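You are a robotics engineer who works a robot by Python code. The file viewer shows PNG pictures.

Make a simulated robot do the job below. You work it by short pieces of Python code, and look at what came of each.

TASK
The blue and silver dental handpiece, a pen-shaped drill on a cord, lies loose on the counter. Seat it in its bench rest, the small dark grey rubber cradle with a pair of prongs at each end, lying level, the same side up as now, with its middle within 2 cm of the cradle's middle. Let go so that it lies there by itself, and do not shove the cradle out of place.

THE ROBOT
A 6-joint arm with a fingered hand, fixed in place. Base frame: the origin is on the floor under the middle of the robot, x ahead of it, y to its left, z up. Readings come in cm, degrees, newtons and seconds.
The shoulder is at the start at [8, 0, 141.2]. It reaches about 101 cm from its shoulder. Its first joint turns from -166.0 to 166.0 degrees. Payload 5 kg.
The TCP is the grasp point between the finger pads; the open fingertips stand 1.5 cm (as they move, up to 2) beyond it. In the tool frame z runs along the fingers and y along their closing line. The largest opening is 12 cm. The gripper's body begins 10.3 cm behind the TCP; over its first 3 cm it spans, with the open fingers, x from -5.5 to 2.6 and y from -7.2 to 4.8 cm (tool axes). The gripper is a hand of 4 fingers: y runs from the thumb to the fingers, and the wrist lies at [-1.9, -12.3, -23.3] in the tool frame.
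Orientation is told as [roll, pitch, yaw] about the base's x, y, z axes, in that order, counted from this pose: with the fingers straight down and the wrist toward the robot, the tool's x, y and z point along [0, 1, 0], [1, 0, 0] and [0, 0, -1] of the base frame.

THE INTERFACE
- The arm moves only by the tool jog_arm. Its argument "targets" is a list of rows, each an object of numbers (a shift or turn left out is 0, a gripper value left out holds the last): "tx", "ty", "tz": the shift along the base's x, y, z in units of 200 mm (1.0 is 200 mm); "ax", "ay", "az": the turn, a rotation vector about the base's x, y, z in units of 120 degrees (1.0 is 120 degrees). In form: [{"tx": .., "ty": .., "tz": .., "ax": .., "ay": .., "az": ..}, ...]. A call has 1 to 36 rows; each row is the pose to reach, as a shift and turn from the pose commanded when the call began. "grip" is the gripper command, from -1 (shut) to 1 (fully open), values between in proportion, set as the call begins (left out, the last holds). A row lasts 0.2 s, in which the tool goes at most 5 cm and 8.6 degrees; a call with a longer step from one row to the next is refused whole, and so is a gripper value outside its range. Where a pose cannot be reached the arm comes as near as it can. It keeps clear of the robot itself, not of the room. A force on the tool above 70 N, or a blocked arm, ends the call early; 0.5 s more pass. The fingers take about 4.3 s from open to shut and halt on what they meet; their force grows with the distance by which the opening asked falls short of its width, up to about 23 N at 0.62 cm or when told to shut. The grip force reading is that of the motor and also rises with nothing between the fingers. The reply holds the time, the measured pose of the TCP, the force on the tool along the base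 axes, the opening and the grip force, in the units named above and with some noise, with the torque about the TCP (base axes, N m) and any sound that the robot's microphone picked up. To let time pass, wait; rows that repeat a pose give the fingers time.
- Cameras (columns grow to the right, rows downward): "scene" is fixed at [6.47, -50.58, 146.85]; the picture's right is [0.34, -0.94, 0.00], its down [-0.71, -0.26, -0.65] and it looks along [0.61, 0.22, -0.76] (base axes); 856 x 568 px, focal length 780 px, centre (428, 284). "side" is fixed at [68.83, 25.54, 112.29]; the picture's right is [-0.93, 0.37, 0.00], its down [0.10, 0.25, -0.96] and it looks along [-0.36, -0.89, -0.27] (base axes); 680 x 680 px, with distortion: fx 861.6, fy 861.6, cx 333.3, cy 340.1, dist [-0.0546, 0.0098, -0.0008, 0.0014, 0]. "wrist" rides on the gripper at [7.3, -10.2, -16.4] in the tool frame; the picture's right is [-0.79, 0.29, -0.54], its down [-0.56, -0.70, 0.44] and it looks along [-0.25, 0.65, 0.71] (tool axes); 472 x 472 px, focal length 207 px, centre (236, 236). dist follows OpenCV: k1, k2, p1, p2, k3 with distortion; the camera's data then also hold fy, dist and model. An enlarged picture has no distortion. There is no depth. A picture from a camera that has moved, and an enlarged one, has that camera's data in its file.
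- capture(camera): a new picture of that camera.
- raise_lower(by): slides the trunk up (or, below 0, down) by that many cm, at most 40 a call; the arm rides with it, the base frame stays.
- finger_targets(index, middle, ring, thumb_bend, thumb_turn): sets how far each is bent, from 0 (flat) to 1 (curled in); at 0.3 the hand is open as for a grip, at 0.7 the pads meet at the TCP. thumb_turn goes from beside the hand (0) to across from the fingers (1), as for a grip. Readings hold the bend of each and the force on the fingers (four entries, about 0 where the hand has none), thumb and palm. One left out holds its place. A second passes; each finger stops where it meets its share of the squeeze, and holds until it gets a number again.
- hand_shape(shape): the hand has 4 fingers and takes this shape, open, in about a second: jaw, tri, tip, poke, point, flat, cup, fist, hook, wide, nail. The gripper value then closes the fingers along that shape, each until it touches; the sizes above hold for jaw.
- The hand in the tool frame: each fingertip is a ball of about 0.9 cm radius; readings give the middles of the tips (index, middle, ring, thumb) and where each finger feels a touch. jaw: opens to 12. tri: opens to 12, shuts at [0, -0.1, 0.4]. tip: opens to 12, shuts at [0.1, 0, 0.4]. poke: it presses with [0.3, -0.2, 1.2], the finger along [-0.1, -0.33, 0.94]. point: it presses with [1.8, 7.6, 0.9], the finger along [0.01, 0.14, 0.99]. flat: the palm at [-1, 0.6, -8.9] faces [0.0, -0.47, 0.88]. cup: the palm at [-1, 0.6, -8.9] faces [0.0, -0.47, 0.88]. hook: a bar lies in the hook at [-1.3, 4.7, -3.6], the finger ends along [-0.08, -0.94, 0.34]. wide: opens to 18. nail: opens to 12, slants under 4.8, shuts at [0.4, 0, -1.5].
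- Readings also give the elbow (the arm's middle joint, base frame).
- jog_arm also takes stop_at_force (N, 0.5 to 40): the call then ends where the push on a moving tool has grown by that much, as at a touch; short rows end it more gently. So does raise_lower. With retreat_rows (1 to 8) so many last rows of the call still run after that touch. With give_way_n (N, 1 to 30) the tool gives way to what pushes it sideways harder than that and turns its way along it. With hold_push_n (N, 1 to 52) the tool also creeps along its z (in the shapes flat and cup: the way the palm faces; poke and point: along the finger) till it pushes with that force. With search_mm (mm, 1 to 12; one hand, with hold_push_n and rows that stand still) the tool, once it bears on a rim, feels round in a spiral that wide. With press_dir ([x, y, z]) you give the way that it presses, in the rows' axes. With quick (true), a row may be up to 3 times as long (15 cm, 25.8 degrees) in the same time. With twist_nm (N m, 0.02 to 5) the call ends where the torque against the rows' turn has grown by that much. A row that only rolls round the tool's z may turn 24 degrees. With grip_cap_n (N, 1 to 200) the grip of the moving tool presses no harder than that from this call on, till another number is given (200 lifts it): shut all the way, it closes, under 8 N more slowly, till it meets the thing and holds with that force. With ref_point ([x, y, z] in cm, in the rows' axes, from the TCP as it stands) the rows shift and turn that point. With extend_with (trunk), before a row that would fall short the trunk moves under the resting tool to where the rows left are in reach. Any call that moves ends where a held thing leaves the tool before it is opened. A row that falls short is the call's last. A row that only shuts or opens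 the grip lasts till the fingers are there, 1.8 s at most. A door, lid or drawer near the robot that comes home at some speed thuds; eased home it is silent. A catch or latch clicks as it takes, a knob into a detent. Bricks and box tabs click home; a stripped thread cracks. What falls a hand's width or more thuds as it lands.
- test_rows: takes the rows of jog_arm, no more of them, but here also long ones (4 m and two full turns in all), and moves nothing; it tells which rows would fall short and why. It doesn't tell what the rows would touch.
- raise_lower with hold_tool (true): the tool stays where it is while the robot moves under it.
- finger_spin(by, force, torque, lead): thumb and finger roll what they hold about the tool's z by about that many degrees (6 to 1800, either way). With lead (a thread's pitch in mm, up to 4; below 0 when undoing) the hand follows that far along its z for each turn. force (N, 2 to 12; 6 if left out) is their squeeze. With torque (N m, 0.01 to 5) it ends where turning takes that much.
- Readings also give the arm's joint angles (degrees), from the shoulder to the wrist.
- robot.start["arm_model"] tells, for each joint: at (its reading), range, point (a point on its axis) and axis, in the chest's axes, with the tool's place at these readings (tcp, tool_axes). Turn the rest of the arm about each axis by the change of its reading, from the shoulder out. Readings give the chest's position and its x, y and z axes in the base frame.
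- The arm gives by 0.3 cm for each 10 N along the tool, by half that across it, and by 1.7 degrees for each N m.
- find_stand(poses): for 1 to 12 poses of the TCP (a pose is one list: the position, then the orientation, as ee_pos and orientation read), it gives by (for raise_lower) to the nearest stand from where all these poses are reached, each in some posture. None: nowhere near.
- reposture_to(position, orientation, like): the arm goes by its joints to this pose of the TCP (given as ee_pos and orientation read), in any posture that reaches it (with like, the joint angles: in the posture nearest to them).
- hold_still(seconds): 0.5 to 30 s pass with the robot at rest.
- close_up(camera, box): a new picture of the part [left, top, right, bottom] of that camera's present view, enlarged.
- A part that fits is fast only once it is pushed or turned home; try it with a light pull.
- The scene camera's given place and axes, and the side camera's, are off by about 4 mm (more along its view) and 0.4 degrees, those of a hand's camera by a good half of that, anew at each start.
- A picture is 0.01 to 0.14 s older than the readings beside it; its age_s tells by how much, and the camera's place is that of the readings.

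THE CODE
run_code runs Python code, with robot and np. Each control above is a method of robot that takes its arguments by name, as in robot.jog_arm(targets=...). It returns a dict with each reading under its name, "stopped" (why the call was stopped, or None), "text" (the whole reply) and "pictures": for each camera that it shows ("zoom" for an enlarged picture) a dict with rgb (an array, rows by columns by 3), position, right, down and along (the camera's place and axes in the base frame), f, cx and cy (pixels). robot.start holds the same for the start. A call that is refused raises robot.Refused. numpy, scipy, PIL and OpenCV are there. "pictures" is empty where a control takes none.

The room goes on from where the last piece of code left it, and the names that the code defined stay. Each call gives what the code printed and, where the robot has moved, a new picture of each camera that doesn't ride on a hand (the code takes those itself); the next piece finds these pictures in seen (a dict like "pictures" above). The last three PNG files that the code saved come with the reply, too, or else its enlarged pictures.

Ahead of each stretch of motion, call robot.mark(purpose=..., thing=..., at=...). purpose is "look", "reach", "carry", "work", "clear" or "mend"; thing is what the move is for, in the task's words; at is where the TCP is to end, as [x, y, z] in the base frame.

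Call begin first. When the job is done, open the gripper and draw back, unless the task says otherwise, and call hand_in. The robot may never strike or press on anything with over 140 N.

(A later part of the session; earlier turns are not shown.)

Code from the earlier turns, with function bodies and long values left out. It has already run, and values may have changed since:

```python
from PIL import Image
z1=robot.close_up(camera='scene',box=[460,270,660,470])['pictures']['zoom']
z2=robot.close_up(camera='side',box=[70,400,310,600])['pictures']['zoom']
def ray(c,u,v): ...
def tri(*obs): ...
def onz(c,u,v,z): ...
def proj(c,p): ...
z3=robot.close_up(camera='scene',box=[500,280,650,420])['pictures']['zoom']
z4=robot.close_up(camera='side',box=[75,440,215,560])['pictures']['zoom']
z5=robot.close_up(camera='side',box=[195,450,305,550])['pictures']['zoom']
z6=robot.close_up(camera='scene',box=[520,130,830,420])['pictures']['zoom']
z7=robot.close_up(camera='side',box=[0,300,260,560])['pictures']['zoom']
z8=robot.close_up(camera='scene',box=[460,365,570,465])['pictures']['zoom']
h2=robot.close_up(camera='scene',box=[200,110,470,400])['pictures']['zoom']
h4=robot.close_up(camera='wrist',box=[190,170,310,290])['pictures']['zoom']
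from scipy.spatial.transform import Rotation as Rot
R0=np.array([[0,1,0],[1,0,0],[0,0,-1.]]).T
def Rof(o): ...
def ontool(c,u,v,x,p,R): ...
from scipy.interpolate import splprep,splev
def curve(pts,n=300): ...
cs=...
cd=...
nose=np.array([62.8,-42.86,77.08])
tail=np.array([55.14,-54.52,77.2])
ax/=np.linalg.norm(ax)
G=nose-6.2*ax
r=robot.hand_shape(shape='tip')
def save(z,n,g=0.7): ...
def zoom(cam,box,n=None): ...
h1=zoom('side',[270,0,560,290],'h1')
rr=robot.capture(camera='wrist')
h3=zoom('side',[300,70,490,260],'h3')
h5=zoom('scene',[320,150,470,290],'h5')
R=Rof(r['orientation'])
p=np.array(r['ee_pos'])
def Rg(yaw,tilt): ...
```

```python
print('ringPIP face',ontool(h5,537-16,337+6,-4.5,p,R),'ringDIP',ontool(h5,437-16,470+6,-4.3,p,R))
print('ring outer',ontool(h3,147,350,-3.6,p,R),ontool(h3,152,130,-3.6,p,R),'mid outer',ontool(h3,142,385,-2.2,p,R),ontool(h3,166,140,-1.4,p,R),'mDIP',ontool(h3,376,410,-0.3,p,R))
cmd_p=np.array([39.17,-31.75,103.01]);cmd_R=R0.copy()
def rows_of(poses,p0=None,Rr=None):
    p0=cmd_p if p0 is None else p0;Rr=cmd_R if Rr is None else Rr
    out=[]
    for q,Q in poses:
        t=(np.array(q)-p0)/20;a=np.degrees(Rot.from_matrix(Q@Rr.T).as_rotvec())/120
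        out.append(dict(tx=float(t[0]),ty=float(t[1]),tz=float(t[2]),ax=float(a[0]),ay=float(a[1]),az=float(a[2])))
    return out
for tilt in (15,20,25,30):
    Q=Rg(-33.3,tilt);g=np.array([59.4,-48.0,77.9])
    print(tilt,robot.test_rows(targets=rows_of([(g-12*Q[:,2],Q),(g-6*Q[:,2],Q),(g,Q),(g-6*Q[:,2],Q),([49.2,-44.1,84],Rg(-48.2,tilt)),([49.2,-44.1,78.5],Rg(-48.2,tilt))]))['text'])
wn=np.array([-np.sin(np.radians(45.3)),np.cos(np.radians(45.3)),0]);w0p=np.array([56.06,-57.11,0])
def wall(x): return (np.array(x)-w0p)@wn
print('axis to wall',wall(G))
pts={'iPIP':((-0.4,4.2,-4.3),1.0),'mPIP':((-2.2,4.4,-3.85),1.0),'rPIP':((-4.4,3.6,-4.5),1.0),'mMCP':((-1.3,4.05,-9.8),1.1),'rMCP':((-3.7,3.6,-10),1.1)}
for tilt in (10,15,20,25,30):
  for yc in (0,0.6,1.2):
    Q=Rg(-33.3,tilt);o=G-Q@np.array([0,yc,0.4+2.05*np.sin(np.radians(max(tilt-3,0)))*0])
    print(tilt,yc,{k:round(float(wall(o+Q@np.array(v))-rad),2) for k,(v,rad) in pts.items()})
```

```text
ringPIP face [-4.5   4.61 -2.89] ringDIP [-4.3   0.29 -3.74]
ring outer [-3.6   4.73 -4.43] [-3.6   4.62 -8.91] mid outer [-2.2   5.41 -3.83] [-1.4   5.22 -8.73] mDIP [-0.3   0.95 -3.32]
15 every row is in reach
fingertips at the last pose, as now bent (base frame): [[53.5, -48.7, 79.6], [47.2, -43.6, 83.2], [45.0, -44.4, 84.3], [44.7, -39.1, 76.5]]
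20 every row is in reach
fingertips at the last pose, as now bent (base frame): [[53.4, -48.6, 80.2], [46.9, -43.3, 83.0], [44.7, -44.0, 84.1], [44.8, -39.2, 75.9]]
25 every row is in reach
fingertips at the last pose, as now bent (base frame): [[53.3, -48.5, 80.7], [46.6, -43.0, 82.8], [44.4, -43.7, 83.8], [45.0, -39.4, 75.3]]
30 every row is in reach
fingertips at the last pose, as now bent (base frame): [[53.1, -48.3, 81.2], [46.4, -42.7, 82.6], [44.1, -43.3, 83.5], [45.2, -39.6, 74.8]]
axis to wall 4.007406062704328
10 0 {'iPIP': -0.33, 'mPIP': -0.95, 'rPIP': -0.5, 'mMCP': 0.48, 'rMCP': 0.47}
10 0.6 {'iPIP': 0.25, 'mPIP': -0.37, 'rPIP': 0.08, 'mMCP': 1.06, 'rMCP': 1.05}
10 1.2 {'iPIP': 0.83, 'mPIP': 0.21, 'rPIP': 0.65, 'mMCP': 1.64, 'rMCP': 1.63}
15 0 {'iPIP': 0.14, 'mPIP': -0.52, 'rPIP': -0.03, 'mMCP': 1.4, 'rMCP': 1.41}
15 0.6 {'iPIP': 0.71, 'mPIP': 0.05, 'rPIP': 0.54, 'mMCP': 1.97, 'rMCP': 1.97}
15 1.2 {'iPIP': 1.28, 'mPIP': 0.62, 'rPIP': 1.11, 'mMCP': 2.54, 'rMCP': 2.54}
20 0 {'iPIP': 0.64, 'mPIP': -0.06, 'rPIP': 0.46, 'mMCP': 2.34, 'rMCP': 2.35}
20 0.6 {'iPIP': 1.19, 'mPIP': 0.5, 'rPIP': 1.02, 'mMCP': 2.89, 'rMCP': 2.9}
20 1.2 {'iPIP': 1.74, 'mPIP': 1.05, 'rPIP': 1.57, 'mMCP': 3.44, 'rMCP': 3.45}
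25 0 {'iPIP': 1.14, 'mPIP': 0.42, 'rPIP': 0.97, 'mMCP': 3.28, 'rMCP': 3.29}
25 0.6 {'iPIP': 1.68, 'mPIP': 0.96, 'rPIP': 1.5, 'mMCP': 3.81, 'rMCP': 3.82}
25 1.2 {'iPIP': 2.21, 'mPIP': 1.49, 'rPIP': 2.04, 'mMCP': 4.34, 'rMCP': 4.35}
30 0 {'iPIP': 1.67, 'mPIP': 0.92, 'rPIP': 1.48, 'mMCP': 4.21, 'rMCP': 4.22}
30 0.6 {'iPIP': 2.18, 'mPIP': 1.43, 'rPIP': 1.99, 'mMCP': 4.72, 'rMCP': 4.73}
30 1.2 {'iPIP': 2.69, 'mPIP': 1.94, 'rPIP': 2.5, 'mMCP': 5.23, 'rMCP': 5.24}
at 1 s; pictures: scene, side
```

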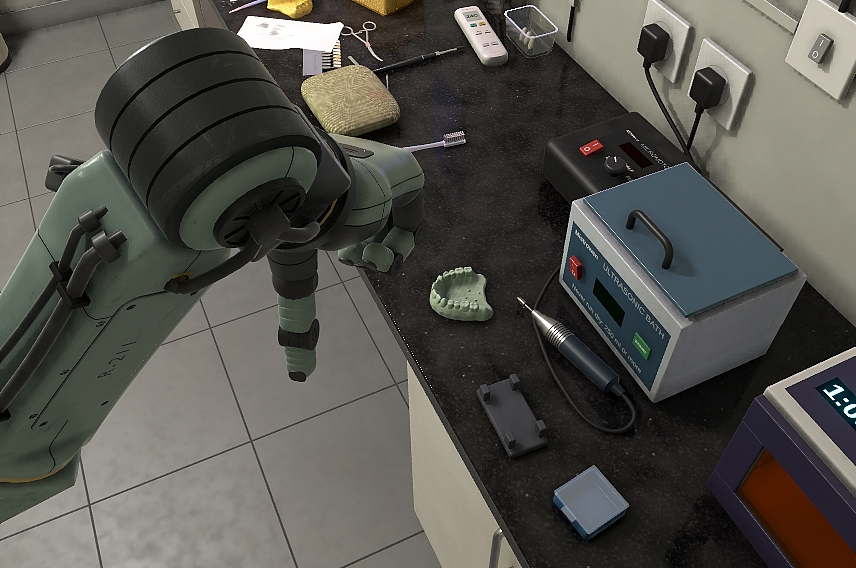

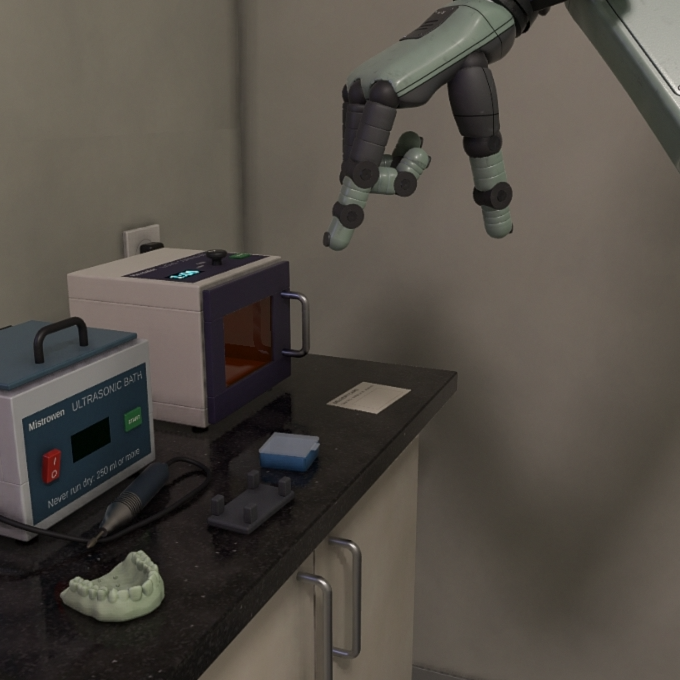

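```python
from scipy.spatial.transform import Slerp
def ease(t): return t*t*(3-2*t)
def line(q,Q,n,e=ease):
    sl=Slerp([0,1],Rot.from_matrix([cmd_R,Q]))
    return [(cmd_p+(np.array(q)-cmd_p)*e(i/n),sl(min(1,e(i/n))).as_matrix()) for i in range(1,n+1)]
def go(poses,**kw):
    global cmd_p,cmd_R,r
    r=robot.jog_arm(targets=rows_of(poses),**kw)
    if r['stopped'] is None:
        cmd_p,cmd_R=np.array(poses[-1][0],float),poses[-1][1]
    else:
        cmd_p,cmd_R=np.array(r['ee_pos']),Rof(r['orientation'])
    print(r['text']);print('stopped:',r['stopped'],'cmd',cmd_p)
    return r
Q=Rg(-33.3,20);g=G-Q@np.array([0,1.2,0.4]);pre=g-5.5*Q[:,2]
print(pre)
path=line(pre,Q,14)
t=robot.test_rows(targets=rows_of(path))['text'];print(t)
if t.startswith('every row'):
    robot.mark(purpose='reach',thing='dental handpiece',at=[float(v) for v in g])
    go(path,grip=-0.05)
```

```text
[ 56.77 -46.31  82.28]
every row is in reach
fingertips at the last pose, as now bent (base frame): [[62.0, -49.6, 84.0], [54.3, -46.1, 86.8], [52.4, -47.4, 87.9], [51.3, -42.7, 79.7]]
t: 4.2
ee_pos: [56.76, -46.15, 82.39]
orientation: [0.1, -20.0, -33.3]
ft_force: [-1.3, 0.4, -1.1]
torque: [0.02, -0.01, 0.01]
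finger_gap: 5.72
grasp_force: 0.0
shape: tip
bend: [0.5, 0.93, 0.95, 0.5, 1.0]
finger forces: [0.1, 0.0, 0.0, 0.0, 0.0, 0.0]
fingertips: [[0.0, 3.73, 0.52], [-1.22, -0.38, -5.67], [-3.3, -0.75, -6.46], [0.05, -3.82, 0.42]]
joint angles: [49.8, 15.4, 0.0, 76.1, 22.7, -38.0, -27.4]
elbow: [17.39, -10.87, 102.79]
joints allow a turn about the tool's z of: [140.0, -90.0]
trunk travel left (down, up): [-69.1, 14.9]
chest position: [-0.05, 0.01, 141.24]
chest axes: [[1.0, 0.0, 0.0], [0.0, 1.0, 0.0], [0.0, 0.0, 1.0]]
stopped: None cmd [ 56.77 -46.31  82.28]
at 4 s; pictures: scene, side
```

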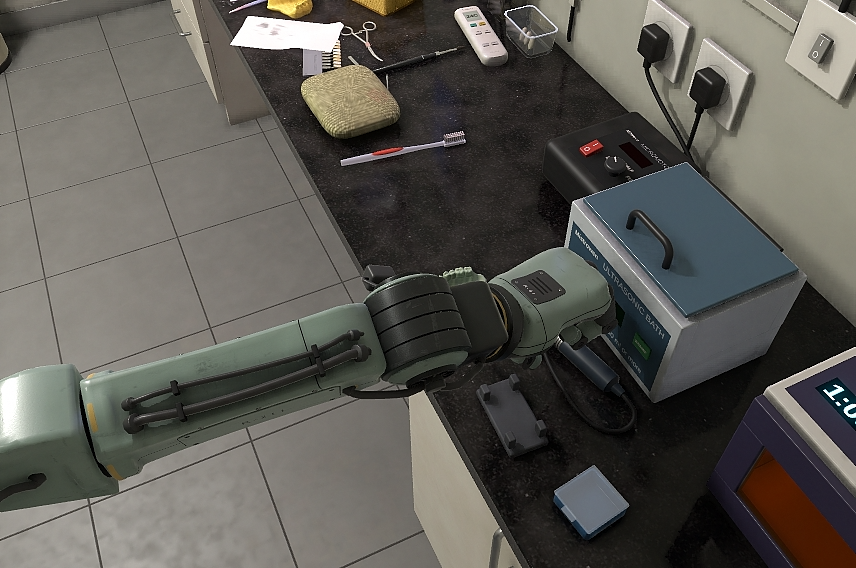

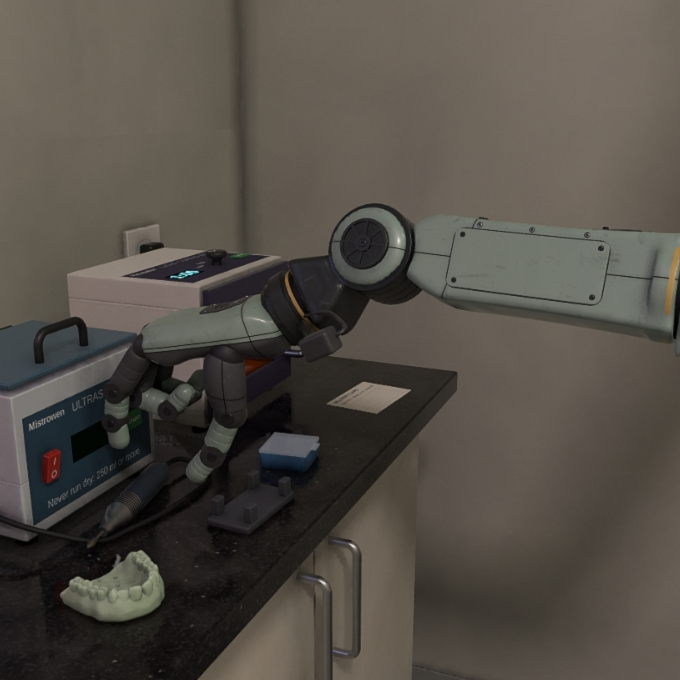

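```python
def state():
    global R,p,tips
    R=Rof(r['orientation']);p=np.array(r['ee_pos']);tips=np.array([p+R@np.array(t) for t in r['fingertips']])
state()
a1=zoom('side',[85,340,265,520],'a1')
w1=robot.capture(camera='wrist')['pictures']['wrist'];save(w1,'w1')
w2=zoom('wrist',[170,190,330,350],'w2')
for w in tips: print(w,proj(a1,w),proj(w2,w))
print(proj(w2,nose),proj(w2,[64.33,-40.59,77.02]))
print({a:b for a,b in w1.items() if a!='rgb'})
pre1=(p.copy(),R.copy(),tips.copy())
```

```text
[ 59.84 -48.17  83.18] [141.72 367.23] [213.01 178.27]
[ 54.17 -45.92  87.59] [388.5  192.54] [339.32 228.22]
[ 52.51 -47.32  88.2 ] [442.73 142.52] [417.53 271.38]
[ 53.91 -44.22  80.69] [428.29 488.73] [144.15 368.32]
[ -6.91 197.9 ] [-70.44 159.78]
{'position': array([ 48.03, -31.79,  94.12]), 'right': array([-0.36, -0.71,  0.61]), 'down': array([-0.73, -0.19, -0.65]), 'along': array([ 0.58, -0.68, -0.45]), 'f': 206.9, 'cx': 236.0, 'cy': 236.0, 'age_s': 0.049}
at 4 s; pictures: a1.png, w1.png, w2.png
```

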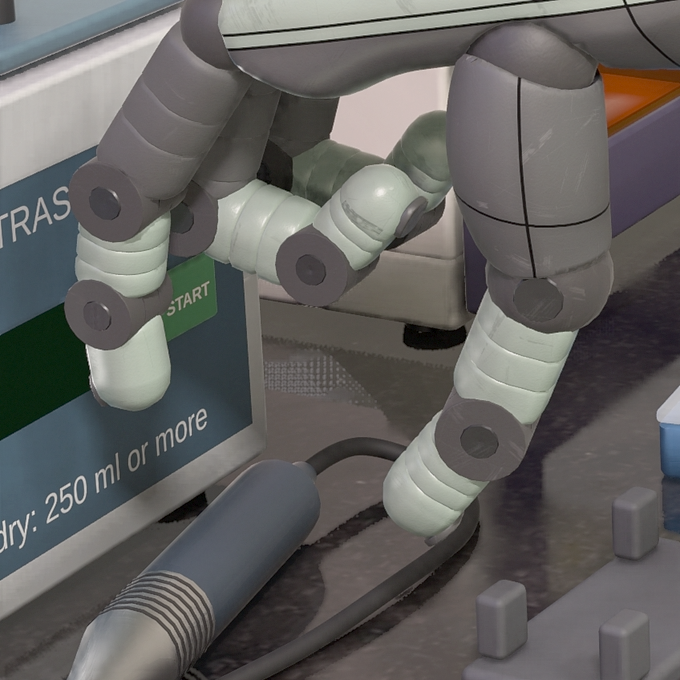

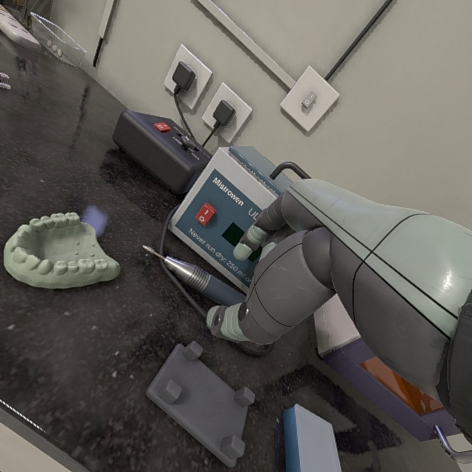

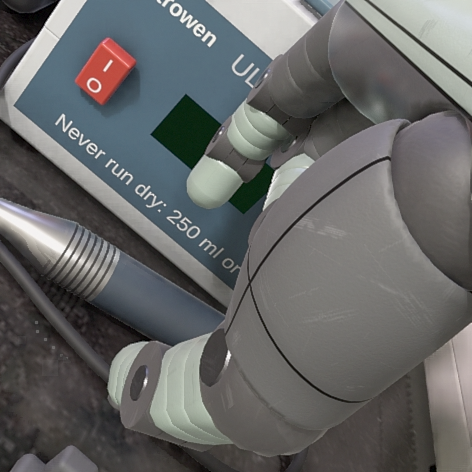

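```python
for nm,uv,x in [('iPIP',(104,203),1.6),('iDIP',(97,315),1.2),('itip',(131,372),0),('mPIP',(180,218),-0.25),('mDIP',(310,270),-0.3),('tMCP',(537,297),1.6),('tIP',(478,440),1.1),('ttip',(421,497),0.05)]:
    print(nm,ontool(a1,uv[0]+9,uv[1]-6,x,p,R))
w3=zoom('wrist',[130,335,270,472],'w3')
w4=zoom('wrist',[130,180,260,310],'w4')
w5=zoom('wrist',[190,220,310,345],'w5')
```

```text
iPIP [ 1.6   5.05 -4.18]
iDIP [ 1.2   4.59 -1.22]
itip [0.   3.79 0.51]
mPIP [-0.25  3.81 -3.64]
mDIP [-0.3   0.45 -3.71]
tMCP [ 1.6  -5.22 -6.3 ]
tIP [ 1.1  -4.92 -2.11]
ttip [ 0.05 -3.87  0.46]
at 4 s; pictures: w3.png, w4.png, w5.png
```

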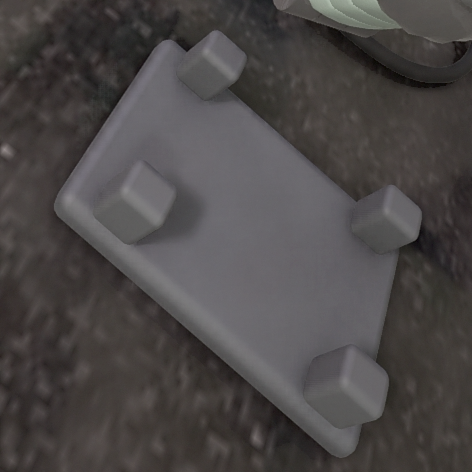

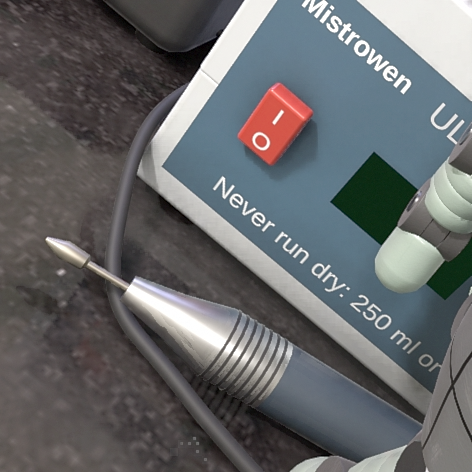

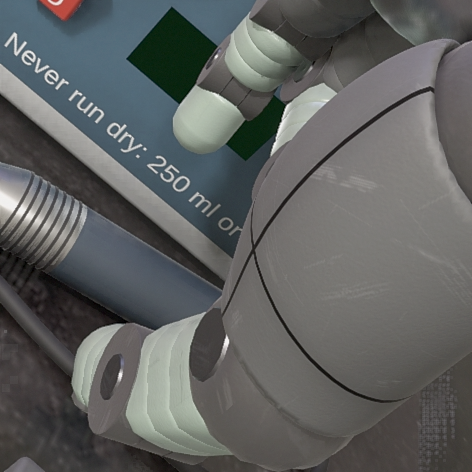

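```python
from scipy.optimize import least_squares
h5o=zoom('scene',[340,150,480,260]);h3o=zoom('side',[275,70,465,260])
s=robot.start;Rs=Rof(s['orientation']);ps=np.array(s['ee_pos']);ts=[ps+Rs@np.array(t) for t in s['fingertips']]
obs={
'burtip':[('scene',z3,195,71),('side',z4,61,572),('wrist',w4,48,240),('wrist',h4,177,301)],
'nose':[('scene',z3,258,131),('side',z4,135,493),('wrist',w4,130,287)],
'A':[('scene',z8,424,72),('side',z5,141,322),('wrist',w3,219,52)],
'B':[('scene',z8,256,131),('side',z5,343,370),('wrist',w3,147,185)],
'C':[('scene',z8,576,337),('side',z5,361,168),('wrist',w3,402,213)],
'D':[('scene',z8,400,402),('side',z5,554,208),('wrist',w3,364,380)],
'labBL':[('scene',z6,281,290),('side',z7,90,586),('wrist',w4,161,167)],
'labBR':[('scene',z3,733,455),('side',z4,374,110)],
'labTR':[('scene',z6,496,404),('side',z7,384,163)],
'dispTL':[('scene',z1,529,19),('side',z7,189,354),('wrist',w4,375,152)],
'dispBL':[('scene',z3,500,52),('side',z7,195,425),('wrist',w4,331,202)],
'dispBR':[('scene',z3,615,194),('side',z4,177,61),('wrist',w5,246,160)],
}
anch=[(ts[0],'side',h3o,222,610),(ts[3],'side',h1,529,530),(ts[1],'scene',h5o,353,435),(ts[2],'scene',h5o,485,445),(ts[3],'scene',h2,361,496),(ts[0],'wrist',h4,210,236),
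(tips[0],'side',a1,131,372),(tips[3],'side',a1,421,497),(tips[0],'wrist',w5,202,124)]
def corr(c,x):
    M=np.array([c['right'],c['down'],c['along']]).T
    M2=M@Rot.from_rotvec(np.radians(x[3:6])).as_matrix()
    d=dict(c);d['position']=np.array(c['position'])+M@x[:3];d['right'],d['down'],d['along']=M2.T
    return d
names=list(obs);ci={'scene':0,'side':6,'wrist':12}
def res(x):
    o=[]
    def e(P,cn,c,u,v,sg):
        c2=corr(c,x[ci[cn]:ci[cn]+6]);d=(P-c2['position'])@c2['along']
        o.extend((proj(c2,P)-[u,v])*d/c['f']/sg)
    for i,k in enumerate(names):
        for cn,c,u,v in obs[k]: e(x[18+3*i:21+3*i],cn,c,u,v,0.15 if c is h4 else 0.05)
    for P,cn,c,u,v in anch: e(P,cn,c,u,v,0.08)
    for cn,k in (('scene',1),('side',1),('wrist',0.6)):
        o.extend(x[ci[cn]:ci[cn]+6]/(k*np.array([.25,.25,.45,.25,.25,.25])))
    return np.array(o)
x0=np.concatenate([np.zeros(18)]+[tri(*[(c,u,v) for _,c,u,v in obs[k]])[0] for k in names])
sol=least_squares(res,x0);X=sol.x
print(sol.cost*2,len(sol.fun)-len(X));print(X[:18].reshape(3,6))
cov=np.linalg.inv(sol.jac.T@sol.jac);sdv=np.sqrt(np.diag(cov))
PT={k:X[18+3*i:21+3*i] for i,k in enumerate(names)}
for i,k in enumerate(names): print(k,PT[k],sdv[18+3*i:21+3*i])
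print(sol.fun)
def K(c,cn): return corr(c,X[ci[cn]:ci[cn]+6])
save(w4,'w4')
```

```text
36.66240898652069 52
[[-0.09  0.11  0.39  0.03 -0.19  0.41]
 [ 0.    0.06  0.47  0.06  0.06  0.01]
 [ 0.19 -0.17 -0.11 -0.01 -0.11 -0.08]]
burtip [ 64.03 -40.26  77.21] [0.06 0.08 0.08]
nose [ 62.5  -42.55  77.26] [0.06 0.08 0.08]
A [ 52.4  -42.98  78.43] [0.05 0.08 0.07]
B [ 50.16 -40.49  78.45] [0.05 0.07 0.08]
C [ 47.89 -47.02  78.43] [0.05 0.09 0.08]
D [ 45.64 -44.48  78.46] [0.05 0.08 0.08]
labBL [ 67.93 -44.5   77.89] [0.07 0.09 0.08]
labBR [ 55.75 -56.68  77.84] [0.06 0.11 0.09]
labTR [ 55.79 -56.74  87.4 ] [0.06 0.1  0.07]
dispTL [ 63.97 -48.33  83.95] [0.06 0.09 0.07]
dispBL [ 63.99 -48.41  81.33] [0.06 0.09 0.07]
dispBR [ 60.21 -52.2   81.36] [0.06 0.1  0.07]
[-0.04 -0.32  0.02  0.11  0.03 -0.33 -0.5   1.76  1.01 -0.48  0.49 -0.3
 -1.02  0.28 -0.95 -0.28 -0.35  0.96  1.56  0.08 -0.11 -0.44 -0.84  0.14
  0.36  0.93 -0.5   0.58  0.06 -0.07  0.15 -0.63 -0.13  0.01 -0.14  0.1
  0.18  0.03 -0.53  1.29 -0.04  0.55  0.85 -1.5   0.02 -0.03  0.03  0.02
 -0.22  0.35 -0.33 -0.26  0.61 -0.    0.63 -0.03 -0.63 -0.44  0.26 -0.5
  0.2  -0.07 -0.28  0.38  0.03 -0.36 -0.14 -0.19 -0.13  0.55 -0.22  0.18
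  0.15 -0.2   0.19 -0.21  0.04  0.35  0.52  0.25 -0.55  0.87  0.59 -0.31
  0.13 -1.13 -0.23 -1.36 -0.35  0.44  0.88  0.12 -0.78  1.63  0.01  0.23
  1.04  0.25  0.25  0.05  1.26 -1.14 -0.4  -0.09 -0.71 -0.55]
at 4 s; pictures: w4.png
```

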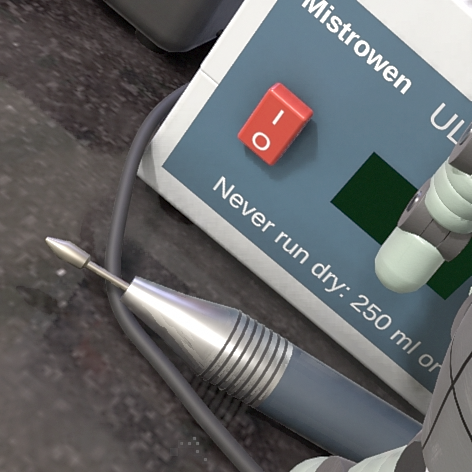

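```python
sil=[(K(z3,'scene'),uv) for uv in [(360,280),(545,452),(420,219),(606,391)]]+[(K(z4,'side'),uv) for uv in [(243,294),(370,166),(325,385),(450,245)]]+[(K(w5,'wrist'),uv) for uv in [(87,207),(222,291),(45,270),(150,327)]]
tl,e=tri((K(z3,'scene'),622,463),(K(z4,'side'),441,172));print(tl,e)
def cres(x):
    a=np.array([x[0],-42.55,x[1]]);b=np.array([x[2],-54.2,x[3]]);d=(b-a)/np.linalg.norm(b-a);o=[]
    for c,uv in sil:
        o1,d1=ray(c,*uv);n=np.cross(d,d1);o.append(abs((o1-a)@n)/np.linalg.norm(n)-x[4])
    for q in (PT['nose'],PT['burtip'],tl): o.extend(np.cross(q-a,d))
    return np.array(o)
cs_=least_squares(cres,[62.5,77.26,54.9,77.3,1.15]);print(cs_.x,cs_.fun)
nose=np.array([cs_.x[0],-42.55,cs_.x[1]]);tail=np.array([cs_.x[2],-54.2,cs_.x[3]]);rad=cs_.x[4]
ax=(nose-tail)/np.linalg.norm(nose-tail);hy=np.degrees(np.arctan2(ax[1],ax[0]));print(hy,ax)
m=np.array([-ax[1],ax[0],0])
def sm(q): return np.array([-(q-nose)@ax,(q-nose)@m,q[2]])
for nm,uv in {'ringL':(360,280),'ringR':(420,219),'endL':(545,452),'endR':(606,391),'coneL':(311,231),'coneR':(368,172),'tail':(622,463),'bur':(195,71)}.items():
    print(nm,sm(onz(K(z3,'scene'),*uv,77.3)))
# cord with wrist + scene
cw=curve([(117,230),(115,290),(140,340),(180,388),(215,428),(245,463)]);
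for uv in cs[5:13]:
    o1,d1=ray(K(z1,'scene'),*uv)
    for cam,cv in ((K(w4,'wrist'),cw),(K(z2,'side'),cd)):
        sg=[]
        for q in cv:
            o2,d2=ray(cam,*q);n=np.cross(d1,d2);sg.append((o2-o1)@n)
        idx=np.where(np.diff(np.sign(sg))!=0)[0]
        if len(idx): print(sm(tri((K(z1,'scene'),*uv),(cam,*cv[idx[0]]))[0]),end=' ')
    print()
# cradle heights from side view along vertical edge near prong B / near corner
def zat(c,u,v,xy):
    o,d=ray(c,u,v);t=((np.array(xy)-o[:2])@d[:2])/(d[:2]@d[:2]);return o+t*d
cc=np.mean([PT[k] for k in 'ABCD'],0);ca=(PT['A']+PT['B']-PT['C']-PT['D']);ca[2]=0;ca/=np.linalg.norm(ca);cm=np.array([-ca[1],ca[0],0]);cy=np.degrees(np.arctan2(ca[1],ca[0]));print(cc,cy)
k5=K(z5,'side')
print('prong base',zat(k5,323,484,(PT['B']+0.5*ca)[:2]),zat(k5,122,432,(PT['A']+0.5*ca)[:2]),'top',zat(k5,343,367,PT['B'][:2]))
nc=tri((K(z8,'scene'),208,152),(k5,326,530),(K(w3,'wrist'),58,207));print(nc,(nc[0]-cc)@ca,(nc[0]-cc)@cm)
print('bottom',zat(k5,324,556,nc[0][:2]))
for uv in [(302,430),(385,430),(100,380),(183,380)]:
    print((zat(k5,*uv,(PT['B'] if uv[0]>200 else PT['A'])[:2])-cc)@np.array([ca,cm]).T)
```

```text
[ 54.89 -54.08  77.36] [0.009582270115716225, 0.009582270115708605]
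[62.51 77.25 54.8  77.37  1.13] [ 0.02 -0.    0.02 -0.04 -0.01 -0.02  0.05  0.03  0.03  0.02  0.01 -0.11
  0.01 -0.01  0.01 -0.01  0.01 -0.01 -0.01  0.01 -0.01]
56.509317516339934 [ 0.55  0.83 -0.01]
ringL [ 5.51  1.34 77.3 ]
ringR [ 4.99 -1.37 77.3 ]
endL [12.38  1.28 77.3 ]
endR [12.   -1.33 77.3 ]
coneL [ 3.5   1.28 77.3 ]
coneR [ 2.94 -1.35 77.3 ]
tail [13.8  -0.06 77.3 ]
bur [-2.68  0.07 77.3 ]
[ 0.2  -0.15 76.24] [ 0.27 -0.06 76.38] 
[ 1.41  0.82 76.31] [ 1.51  0.93 76.5 ] 
[ 2.75  1.66 76.51] [ 2.77  1.67 76.55] 
[ 4.04  2.28 76.58] [ 4.02  2.25 76.54] 
[ 5.23  2.76 76.51] [ 5.26  2.79 76.56] 
[ 6.46  3.25 76.55] 
[ 7.66  3.66 76.55] 
[ 8.82  3.97 76.53] 
[ 49.02 -43.74  78.44] 41.65374716905699
prong base [ 50.55 -40.16  76.93] [ 52.81 -42.65  76.98] top [ 50.12 -40.48  78.51]
(array([ 50.64, -39.52,  76.53]), [0.019910388422018557, 0.06641600294063113, 0.04673055018239045]) 4.015001186828135 2.078416114813048
bottom [ 50.74 -39.54  76.16]
[3.32 1.2 ]
[2.69 2.19]
[ 3.38 -2.16]
[ 2.7 -1.2]
at 4 s; pictures: none, as the robot has not moved
```

```python
r=robot.finger_targets(index=0.5,thumb_bend=0.79)
print(r['text']);state();print(tips)
a1=zoom('side',[85,340,265,520],'a1')
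w5=zoom('wrist',[190,220,310,345],'w5')
for w in tips: print(w,proj(K(a1,'side'),w),proj(K(w5,'wrist'),w))
```

```text
t: 5.2
ee_pos: [56.77, -46.17, 82.37]
orientation: [-0.1, -20.0, -33.3]
ft_force: [0.1, 0.4, 0.2]
mean force: [0.24, -0.08, -0.03]
torque: [-0.01, -0.04, 0.01]
finger_gap: 1.68
grasp_force: 0.0
shape: fingers
bend: [0.5, 0.93, 0.95, 0.78, 1.0]
finger forces: [0.0, 0.1, 0.0, 0.0, 0.0, 0.1]
fingertips: [[0.7, 3.84, 0.46], [-1.22, -0.38, -5.67], [-3.3, -0.75, -6.46], [0.58, 0.81, -0.37]]
joint angles: [49.8, 15.4, 0.0, 76.1, 22.8, -37.8, -27.5]
elbow: [17.39, -10.87, 102.79]
trunk travel left (down, up): [-69.1, 14.9]
chest position: [-0.05, -0.0, 141.24]
chest axes: [[1.0, 0.0, 0.0], [0.0, 1.0, 0.0001], [0.0, -0.0001, 1.0]]
[[ 60.3  -47.65  83.25]
 [ 54.19 -45.92  87.57]
 [ 52.53 -47.32  88.19]
 [ 57.62 -46.03  82.99]]
[ 60.3  -47.65  83.25] [116.05 378.56] [181.82 102.57]
[ 54.19 -45.92  87.57] [380.53 195.75] [354.17 183.44]
[ 52.53 -47.32  88.19] [435.24 145.18] [453.01 238.29]
[ 57.62 -46.03  82.99] [243.42 396.99] [168.67 177.6 ]
at 5 s; pictures: scene, side, a1.png, w5.png
```

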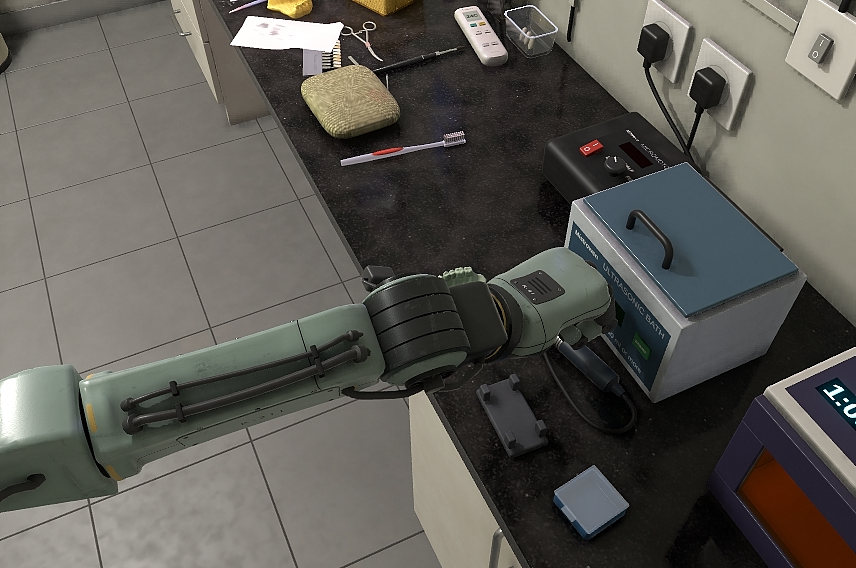

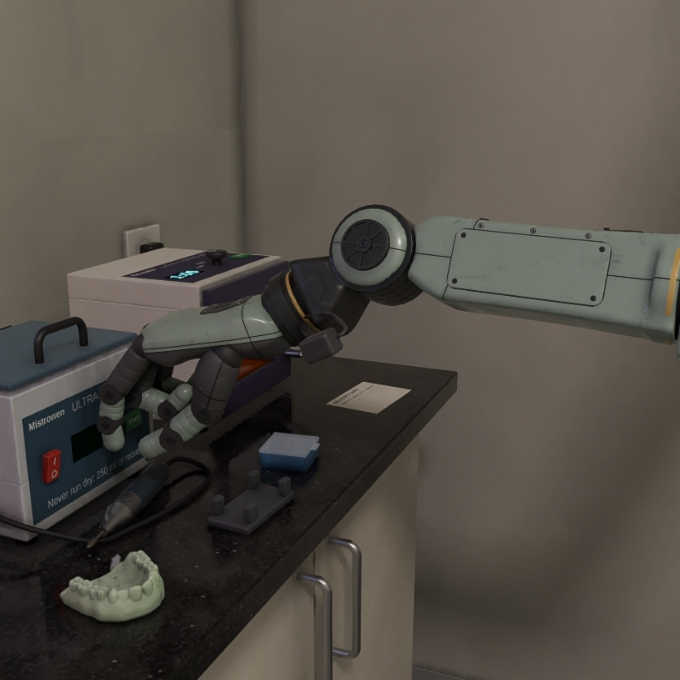

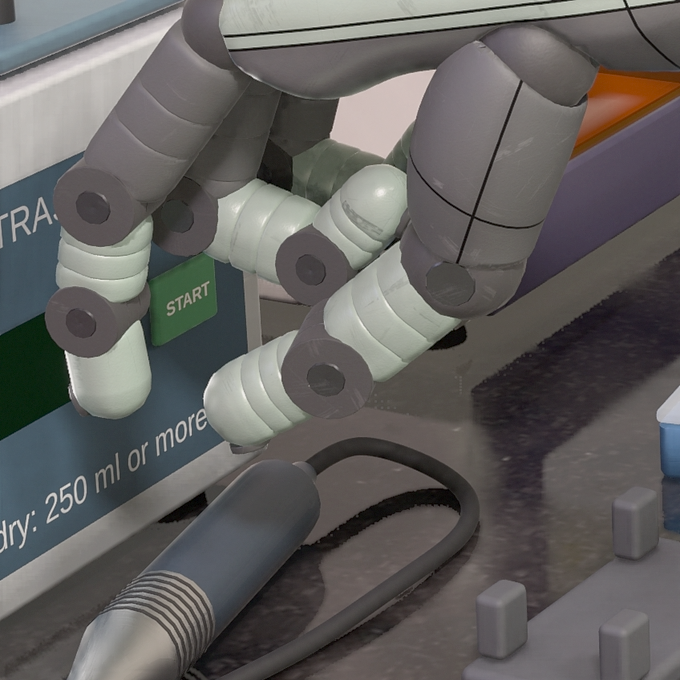

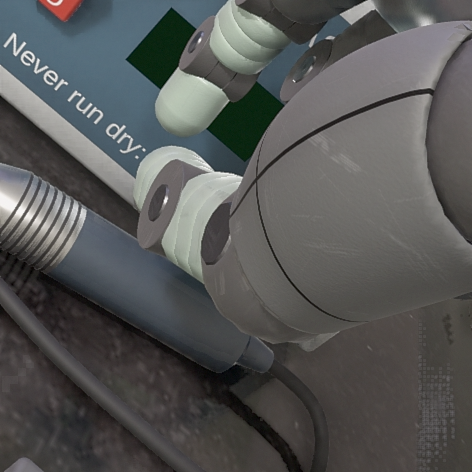

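```python
r=robot.finger_targets(index=0.385)
print(r['text']);state();print(tips,np.linalg.norm(tips[0]-tips[3]))
a1=zoom('side',[65,340,245,520],'a1')
w5=zoom('wrist',[190,200,310,325],'w5')
a2=zoom('side',[85,390,195,500],'a2')
for w in tips: print(w,proj(K(a1,'side'),w),proj(K(w5,'wrist'),w),proj(K(a2,'side'),w))
```

```text
t: 6.1
ee_pos: [56.77, -46.17, 82.37]
orientation: [-0.1, -20.0, -33.3]
ft_force: [0.0, 0.3, -0.5]
mean force: [-0.02, -0.05, -0.06]
torque: [-0.01, 0.02, 0.03]
finger_gap: 3.35
grasp_force: 0.1
shape: fingers
bend: [0.38, 0.93, 0.95, 0.79, 1.0]
finger forces: [0.1, 0.0, 0.0, 0.0, 0.0, 0.0]
fingertips: [[0.84, 5.72, 0.54], [-1.22, -0.38, -5.67], [-3.3, -0.75, -6.46], [0.68, 0.91, -0.45]]
joint angles: [49.8, 15.4, 0.0, 76.1, 22.8, -37.8, -27.6]
elbow: [17.39, -10.87, 102.79]
trunk travel left (down, up): [-69.1, 14.9]
chest position: [-0.04, -0.0, 141.24]
chest axes: [[1.0, 0.0, 0.0], [0.0, 1.0, 0.0001], [0.0, -0.0001, 1.0]]
[[ 61.88 -48.52  83.82]
 [ 54.19 -45.92  87.57]
 [ 52.53 -47.32  88.19]
 [ 57.73 -45.99  83.1 ]] 4.913430573438477
[ 61.88 -48.52  83.82] [117.05 352.23] [194.56 132.07] [ 66.04 269.43]
[ 54.19 -45.92  87.57] [455.96 195.68] [354.1 259. ] [619.81  13.63]
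[ 52.53 -47.32  88.19] [510.58 145.21] [452.94 313.84] [709.06 -68.84]
[ 57.73 -45.99  83.1 ] [314.46 393.61] [168.36 247.09] [388.61 337.05]
at 6 s; pictures: scene, side, a1.png, w5.png, a2.png
```

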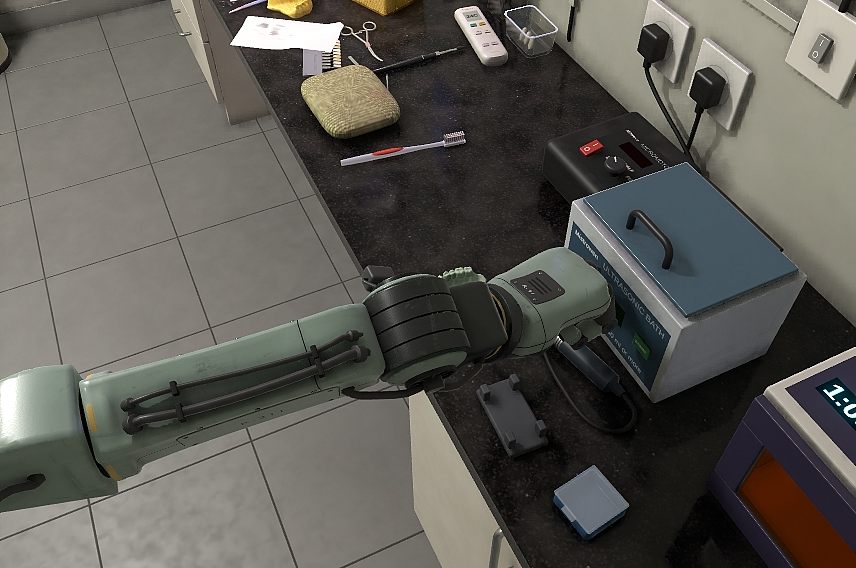

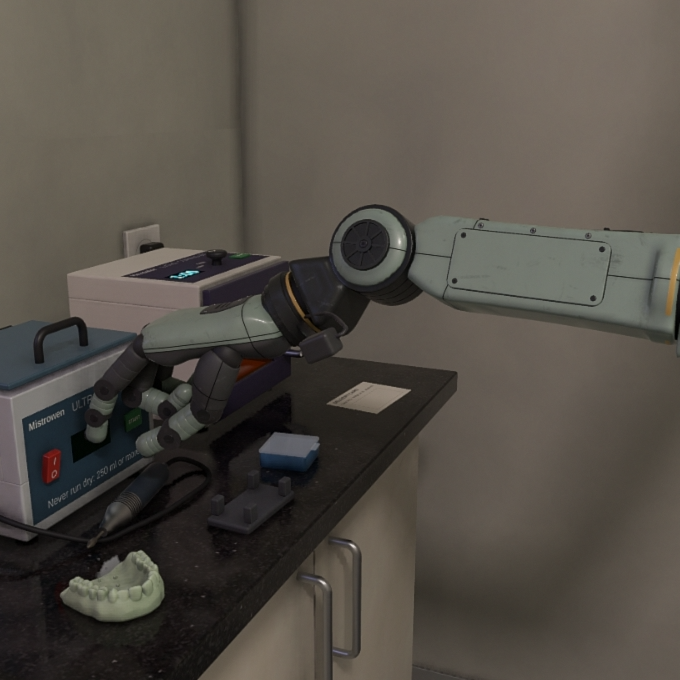

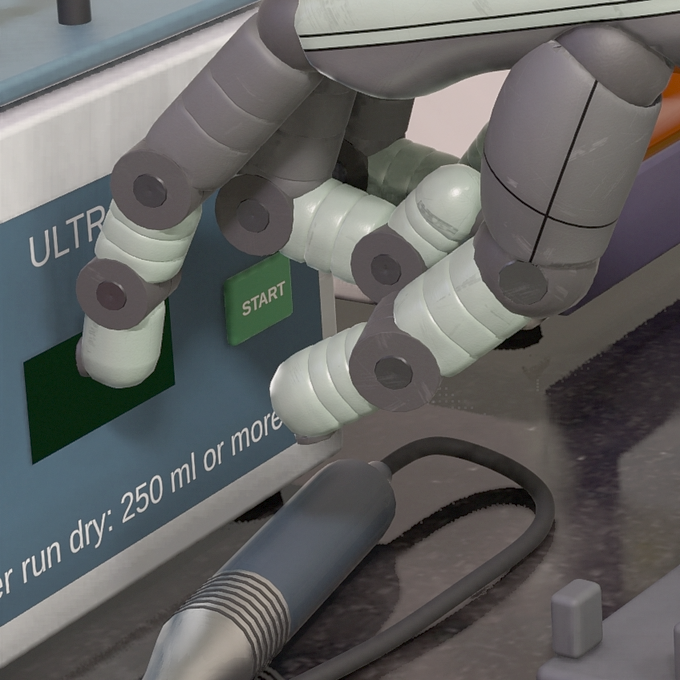

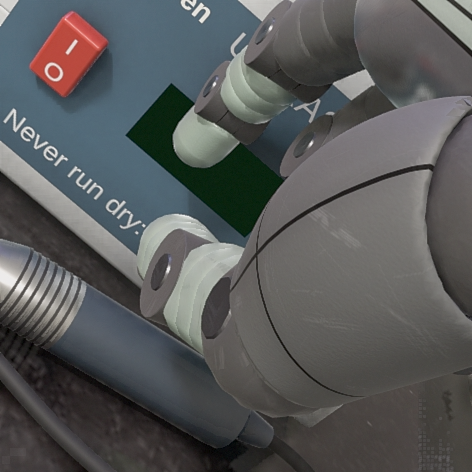

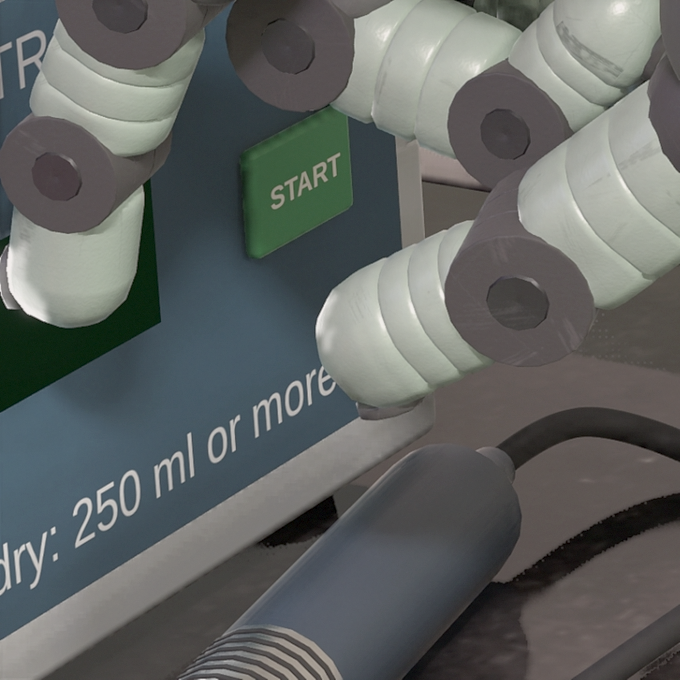

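```python
wd=PT['labBL']-PT['labBR'];wd[2]=0;wd/=np.linalg.norm(wd);wn=np.array([-wd[1],wd[0],0]);w0p=PT['labBR']
G=nose-6.8*ax;print(G,wall(G),wall(tips[0]))
Q=Rg(hy-90,13.5)
ft=np.array(r['fingertips'])
th=G+2.42*m-0.1*ax;th[2]=77.38
g=th-Q@ft[3]
print('g',g,'index',sm(g+Q@ft[0]),wall(g+Q@ft[0]),'thumb',sm(g+Q@ft[3]))
off=cmd_p-p
mid=(ft[0]+ft[3])/2
m0=p+R@mid;m1=g+Q@mid
n=12;sl=Slerp([0,1],Rot.from_matrix([cmd_R,Q]));path=[]
for i in range(1,n+1):
    t=i/n;a=ease(min(1,t/0.55));b=0.5*t+0.5*ease(t)
    Qi=sl(a).as_matrix();mi=m0+(m1-m0)*np.array([a,a,b]);qi=mi-Qi@mid
    path.append((qi+off,Qi));print(sm(qi+Qi@ft[0]),sm(qi+Qi@ft[3]),round(wall(qi+Qi@ft[0])-1.1,2))
assert wall(g+Q@ft[0])>1.3
robot.mark(purpose='reach',thing='dental handpiece',at=[float(v) for v in g])
go(path,stop_at_force=4);state()
print('index',sm(tips[0]),'thumb',sm(tips[3]))
a2=zoom('side',[80,430,210,560],'a2')
w5=zoom('wrist',[130,190,310,370],'w5')
a3=zoom('scene',[500,290,660,420],'a3')
```

```text
[ 58.76 -48.22  77.31] 3.856128565099715 1.4359282383010747
g [ 55.66 -47.11  76.73] index [ 6.74 -2.49 77.54] 1.4296659001869083 thumb [ 6.9   2.42 77.38]
[ 5.47 -2.75 83.49] [ 5.64  2.11 82.81] 0.33
[ 5.69 -2.71 83.03] [ 5.86  2.16 82.44] 0.33
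[ 5.98 -2.65 82.48] [ 6.15  2.24 82.  ] 0.33
[ 6.3  -2.59 81.86] [ 6.46  2.31 81.51] 0.33
[ 6.57 -2.53 81.2 ] [ 6.73  2.37 80.96] 0.33
[ 6.74 -2.5  80.55] [ 6.89  2.41 80.37] 0.33
[ 6.76 -2.49 79.92] [ 6.92  2.42 79.76] 0.33
[ 6.76 -2.49 79.32] [ 6.92  2.42 79.16] 0.33
[ 6.75 -2.49 78.76] [ 6.91  2.42 78.6 ] 0.33
[ 6.75 -2.49 78.26] [ 6.91  2.42 78.1 ] 0.33
[ 6.74 -2.49 77.85] [ 6.9   2.42 77.69] 0.33
[ 6.74 -2.49 77.54] [ 6.9   2.42 77.38] 0.33
t: 9.2
ee_pos: [55.58, -47.1, 76.71]
orientation: [-0.1, -13.4, -33.3]
ft_force: [0.4, 0.5, -0.5]
torque: [-0.01, 0.0, 0.03]
finger_gap: 3.29
grasp_force: 0.0
shape: fingers
bend: [0.38, 0.93, 0.95, 0.85, 0.96]
finger forces: [0.0, 0.0, 0.0, 0.0, 0.1, 0.0]
fingertips: [[0.84, 5.72, 0.54], [-1.22, -0.38, -5.67], [-3.3, -0.75, -6.46], [0.58, 0.93, -0.67]]
joint angles: [50.7, 19.6, 0.0, 63.9, 22.6, -36.5, -29.8]
elbow: [18.98, -13.52, 104.18]
joints allow a turn about the tool's z of: [110.0, -60.0]
trunk travel left (down, up): [-69.1, 14.9]
chest position: [-0.05, -0.0, 141.24]
chest axes: [[1.0, 0.0, 0.0], [0.0, 1.0, 0.0001], [0.0, -0.0001, 1.0]]
stopped: None cmd [ 55.65 -47.25  76.64]
index [ 6.76 -2.42 77.51] thumb [ 7.04  2.52 77.58]
at 9 s; pictures: scene, side, a2.png, w5.png, a3.png
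```

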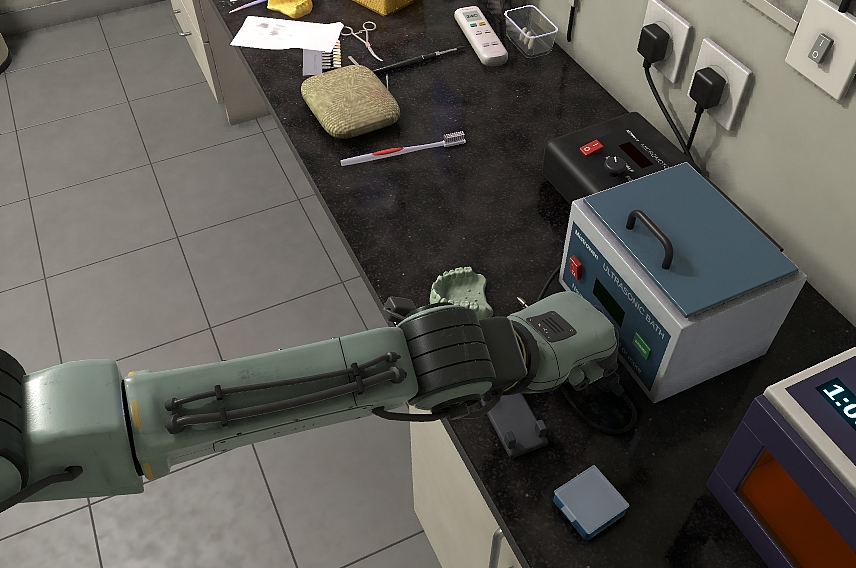

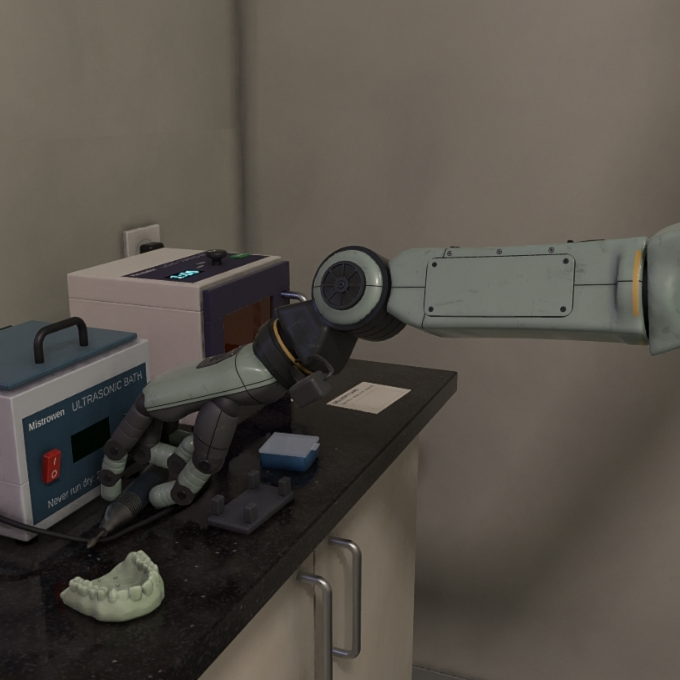

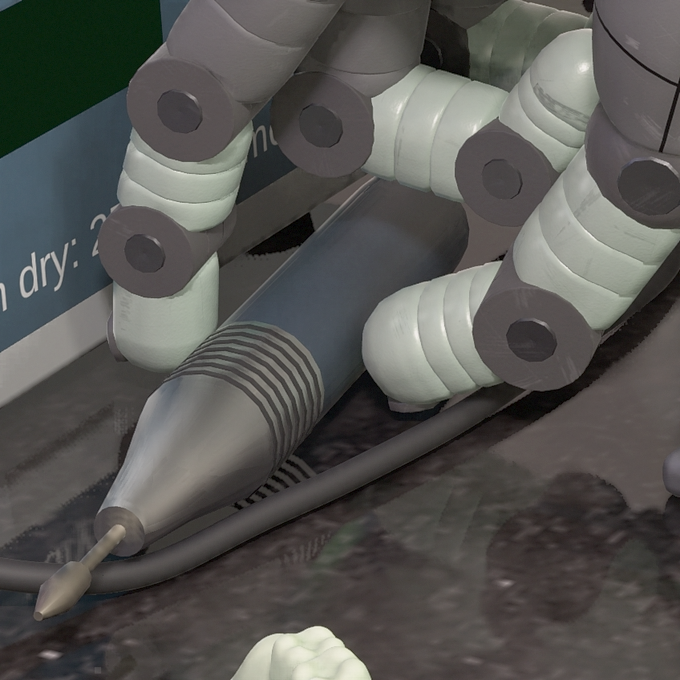

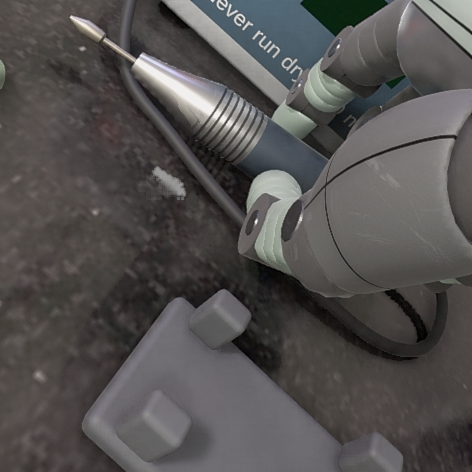

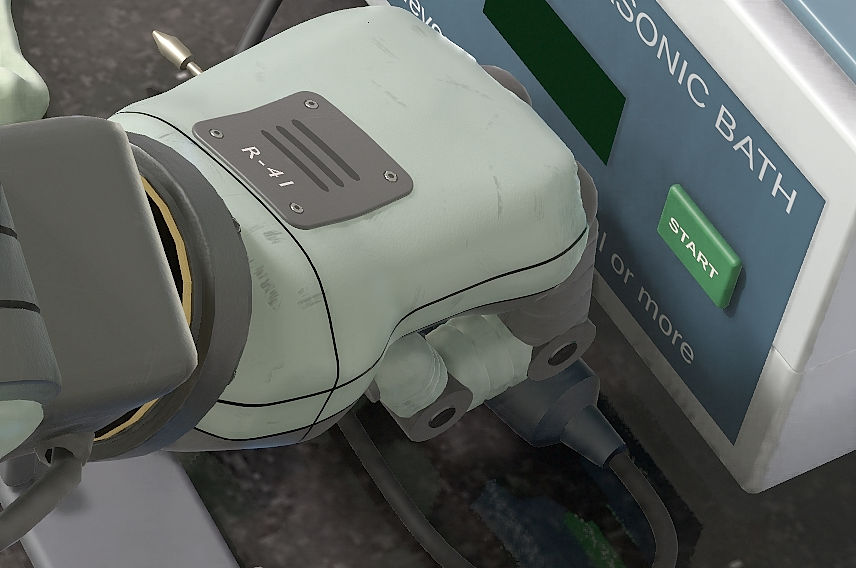

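```python
r=robot.hold_still(seconds=0.5);print(r['text']);state()
k=K(a2,'side')
for nm,uv,x in [('iPIP',(179,110),2.05),('iDIP',(144,253),1.9),('tMCP',(647,186),1.9),('tIP',(532,340),1.7),('ttip',(422,345),0.58)]:
    q=ontool(k,*uv,x,p,R);print(nm,q,sm(p+R@q))
k=K(a1,'side')
for nm,uv,x in [('tMCP',(522,278),1.9),('tIP',(393,371),1.7),('ttip',(312,394),0.68)]:
    q=ontool(k,*uv,x,pre1[0],pre1[1]);print(nm,q)
print(proj(K(a2,'side'),nose),proj(K(a2,'side'),PT['burtip']),proj(K(a2,'side'),tips[0]),proj(K(a2,'side'),tips[3]))
z4b=zoom('side',[75,440,215,560])
Image.fromarray((255*((z4b['rgb']/2.+z4['rgb']/2.)/255.)**0.6).astype('uint8')).save('mix.png')
```

```text
t: 9.7
ee_pos: [55.57, -47.1, 76.71]
orientation: [-0.1, -13.4, -33.3]
ft_force: [0.1, 0.3, -1.3]
mean force: [-0.2, 0.33, -0.09]
torque: [0.01, 0.01, -0.01]
finger_gap: 3.29
grasp_force: 0.1
shape: fingers
bend: [0.38, 0.93, 0.95, 0.85, 0.96]
finger forces: [0.0, 0.1, 0.0, 0.1, 0.0, 0.0]
fingertips: [[0.84, 5.72, 0.54], [-1.22, -0.38, -5.67], [-3.3, -0.75, -6.46], [0.58, 0.93, -0.67]]
joint angles: [50.7, 19.6, 0.0, 63.9, 22.5, -36.5, -29.8]
elbow: [18.98, -13.52, 104.18]
trunk travel left (down, up): [-69.1, 14.9]
chest position: [-0.05, -0.0, 141.24]
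chest axes: [[1.0, 0.0, 0.0], [0.0, 1.0, 0.0001], [0.0, -0.0001, 1.0]]
iPIP [ 2.05  5.69 -4.31] [ 5.59 -1.26 82.22]
iDIP [ 1.9   5.95 -1.34] [ 5.72 -2.2  79.39]
tMCP [ 1.9  -2.64 -5.54] [ 5.76  7.13 81.48]
tIP [ 1.7  -1.14 -1.92] [ 5.93  4.83 78.31]
ttip [ 0.58  1.12 -0.49] [ 7.04  2.3  77.44]
tMCP [ 1.9  -3.16 -5.9 ]
tIP [ 1.7  -0.95 -2.36]
ttip [ 0.68  0.98 -0.4 ]
[119.84 530.66] [ 39.48 616.08] [166.87 324.27] [433.55 338.93]
at 10 s; pictures: scene, side, mix.png
```

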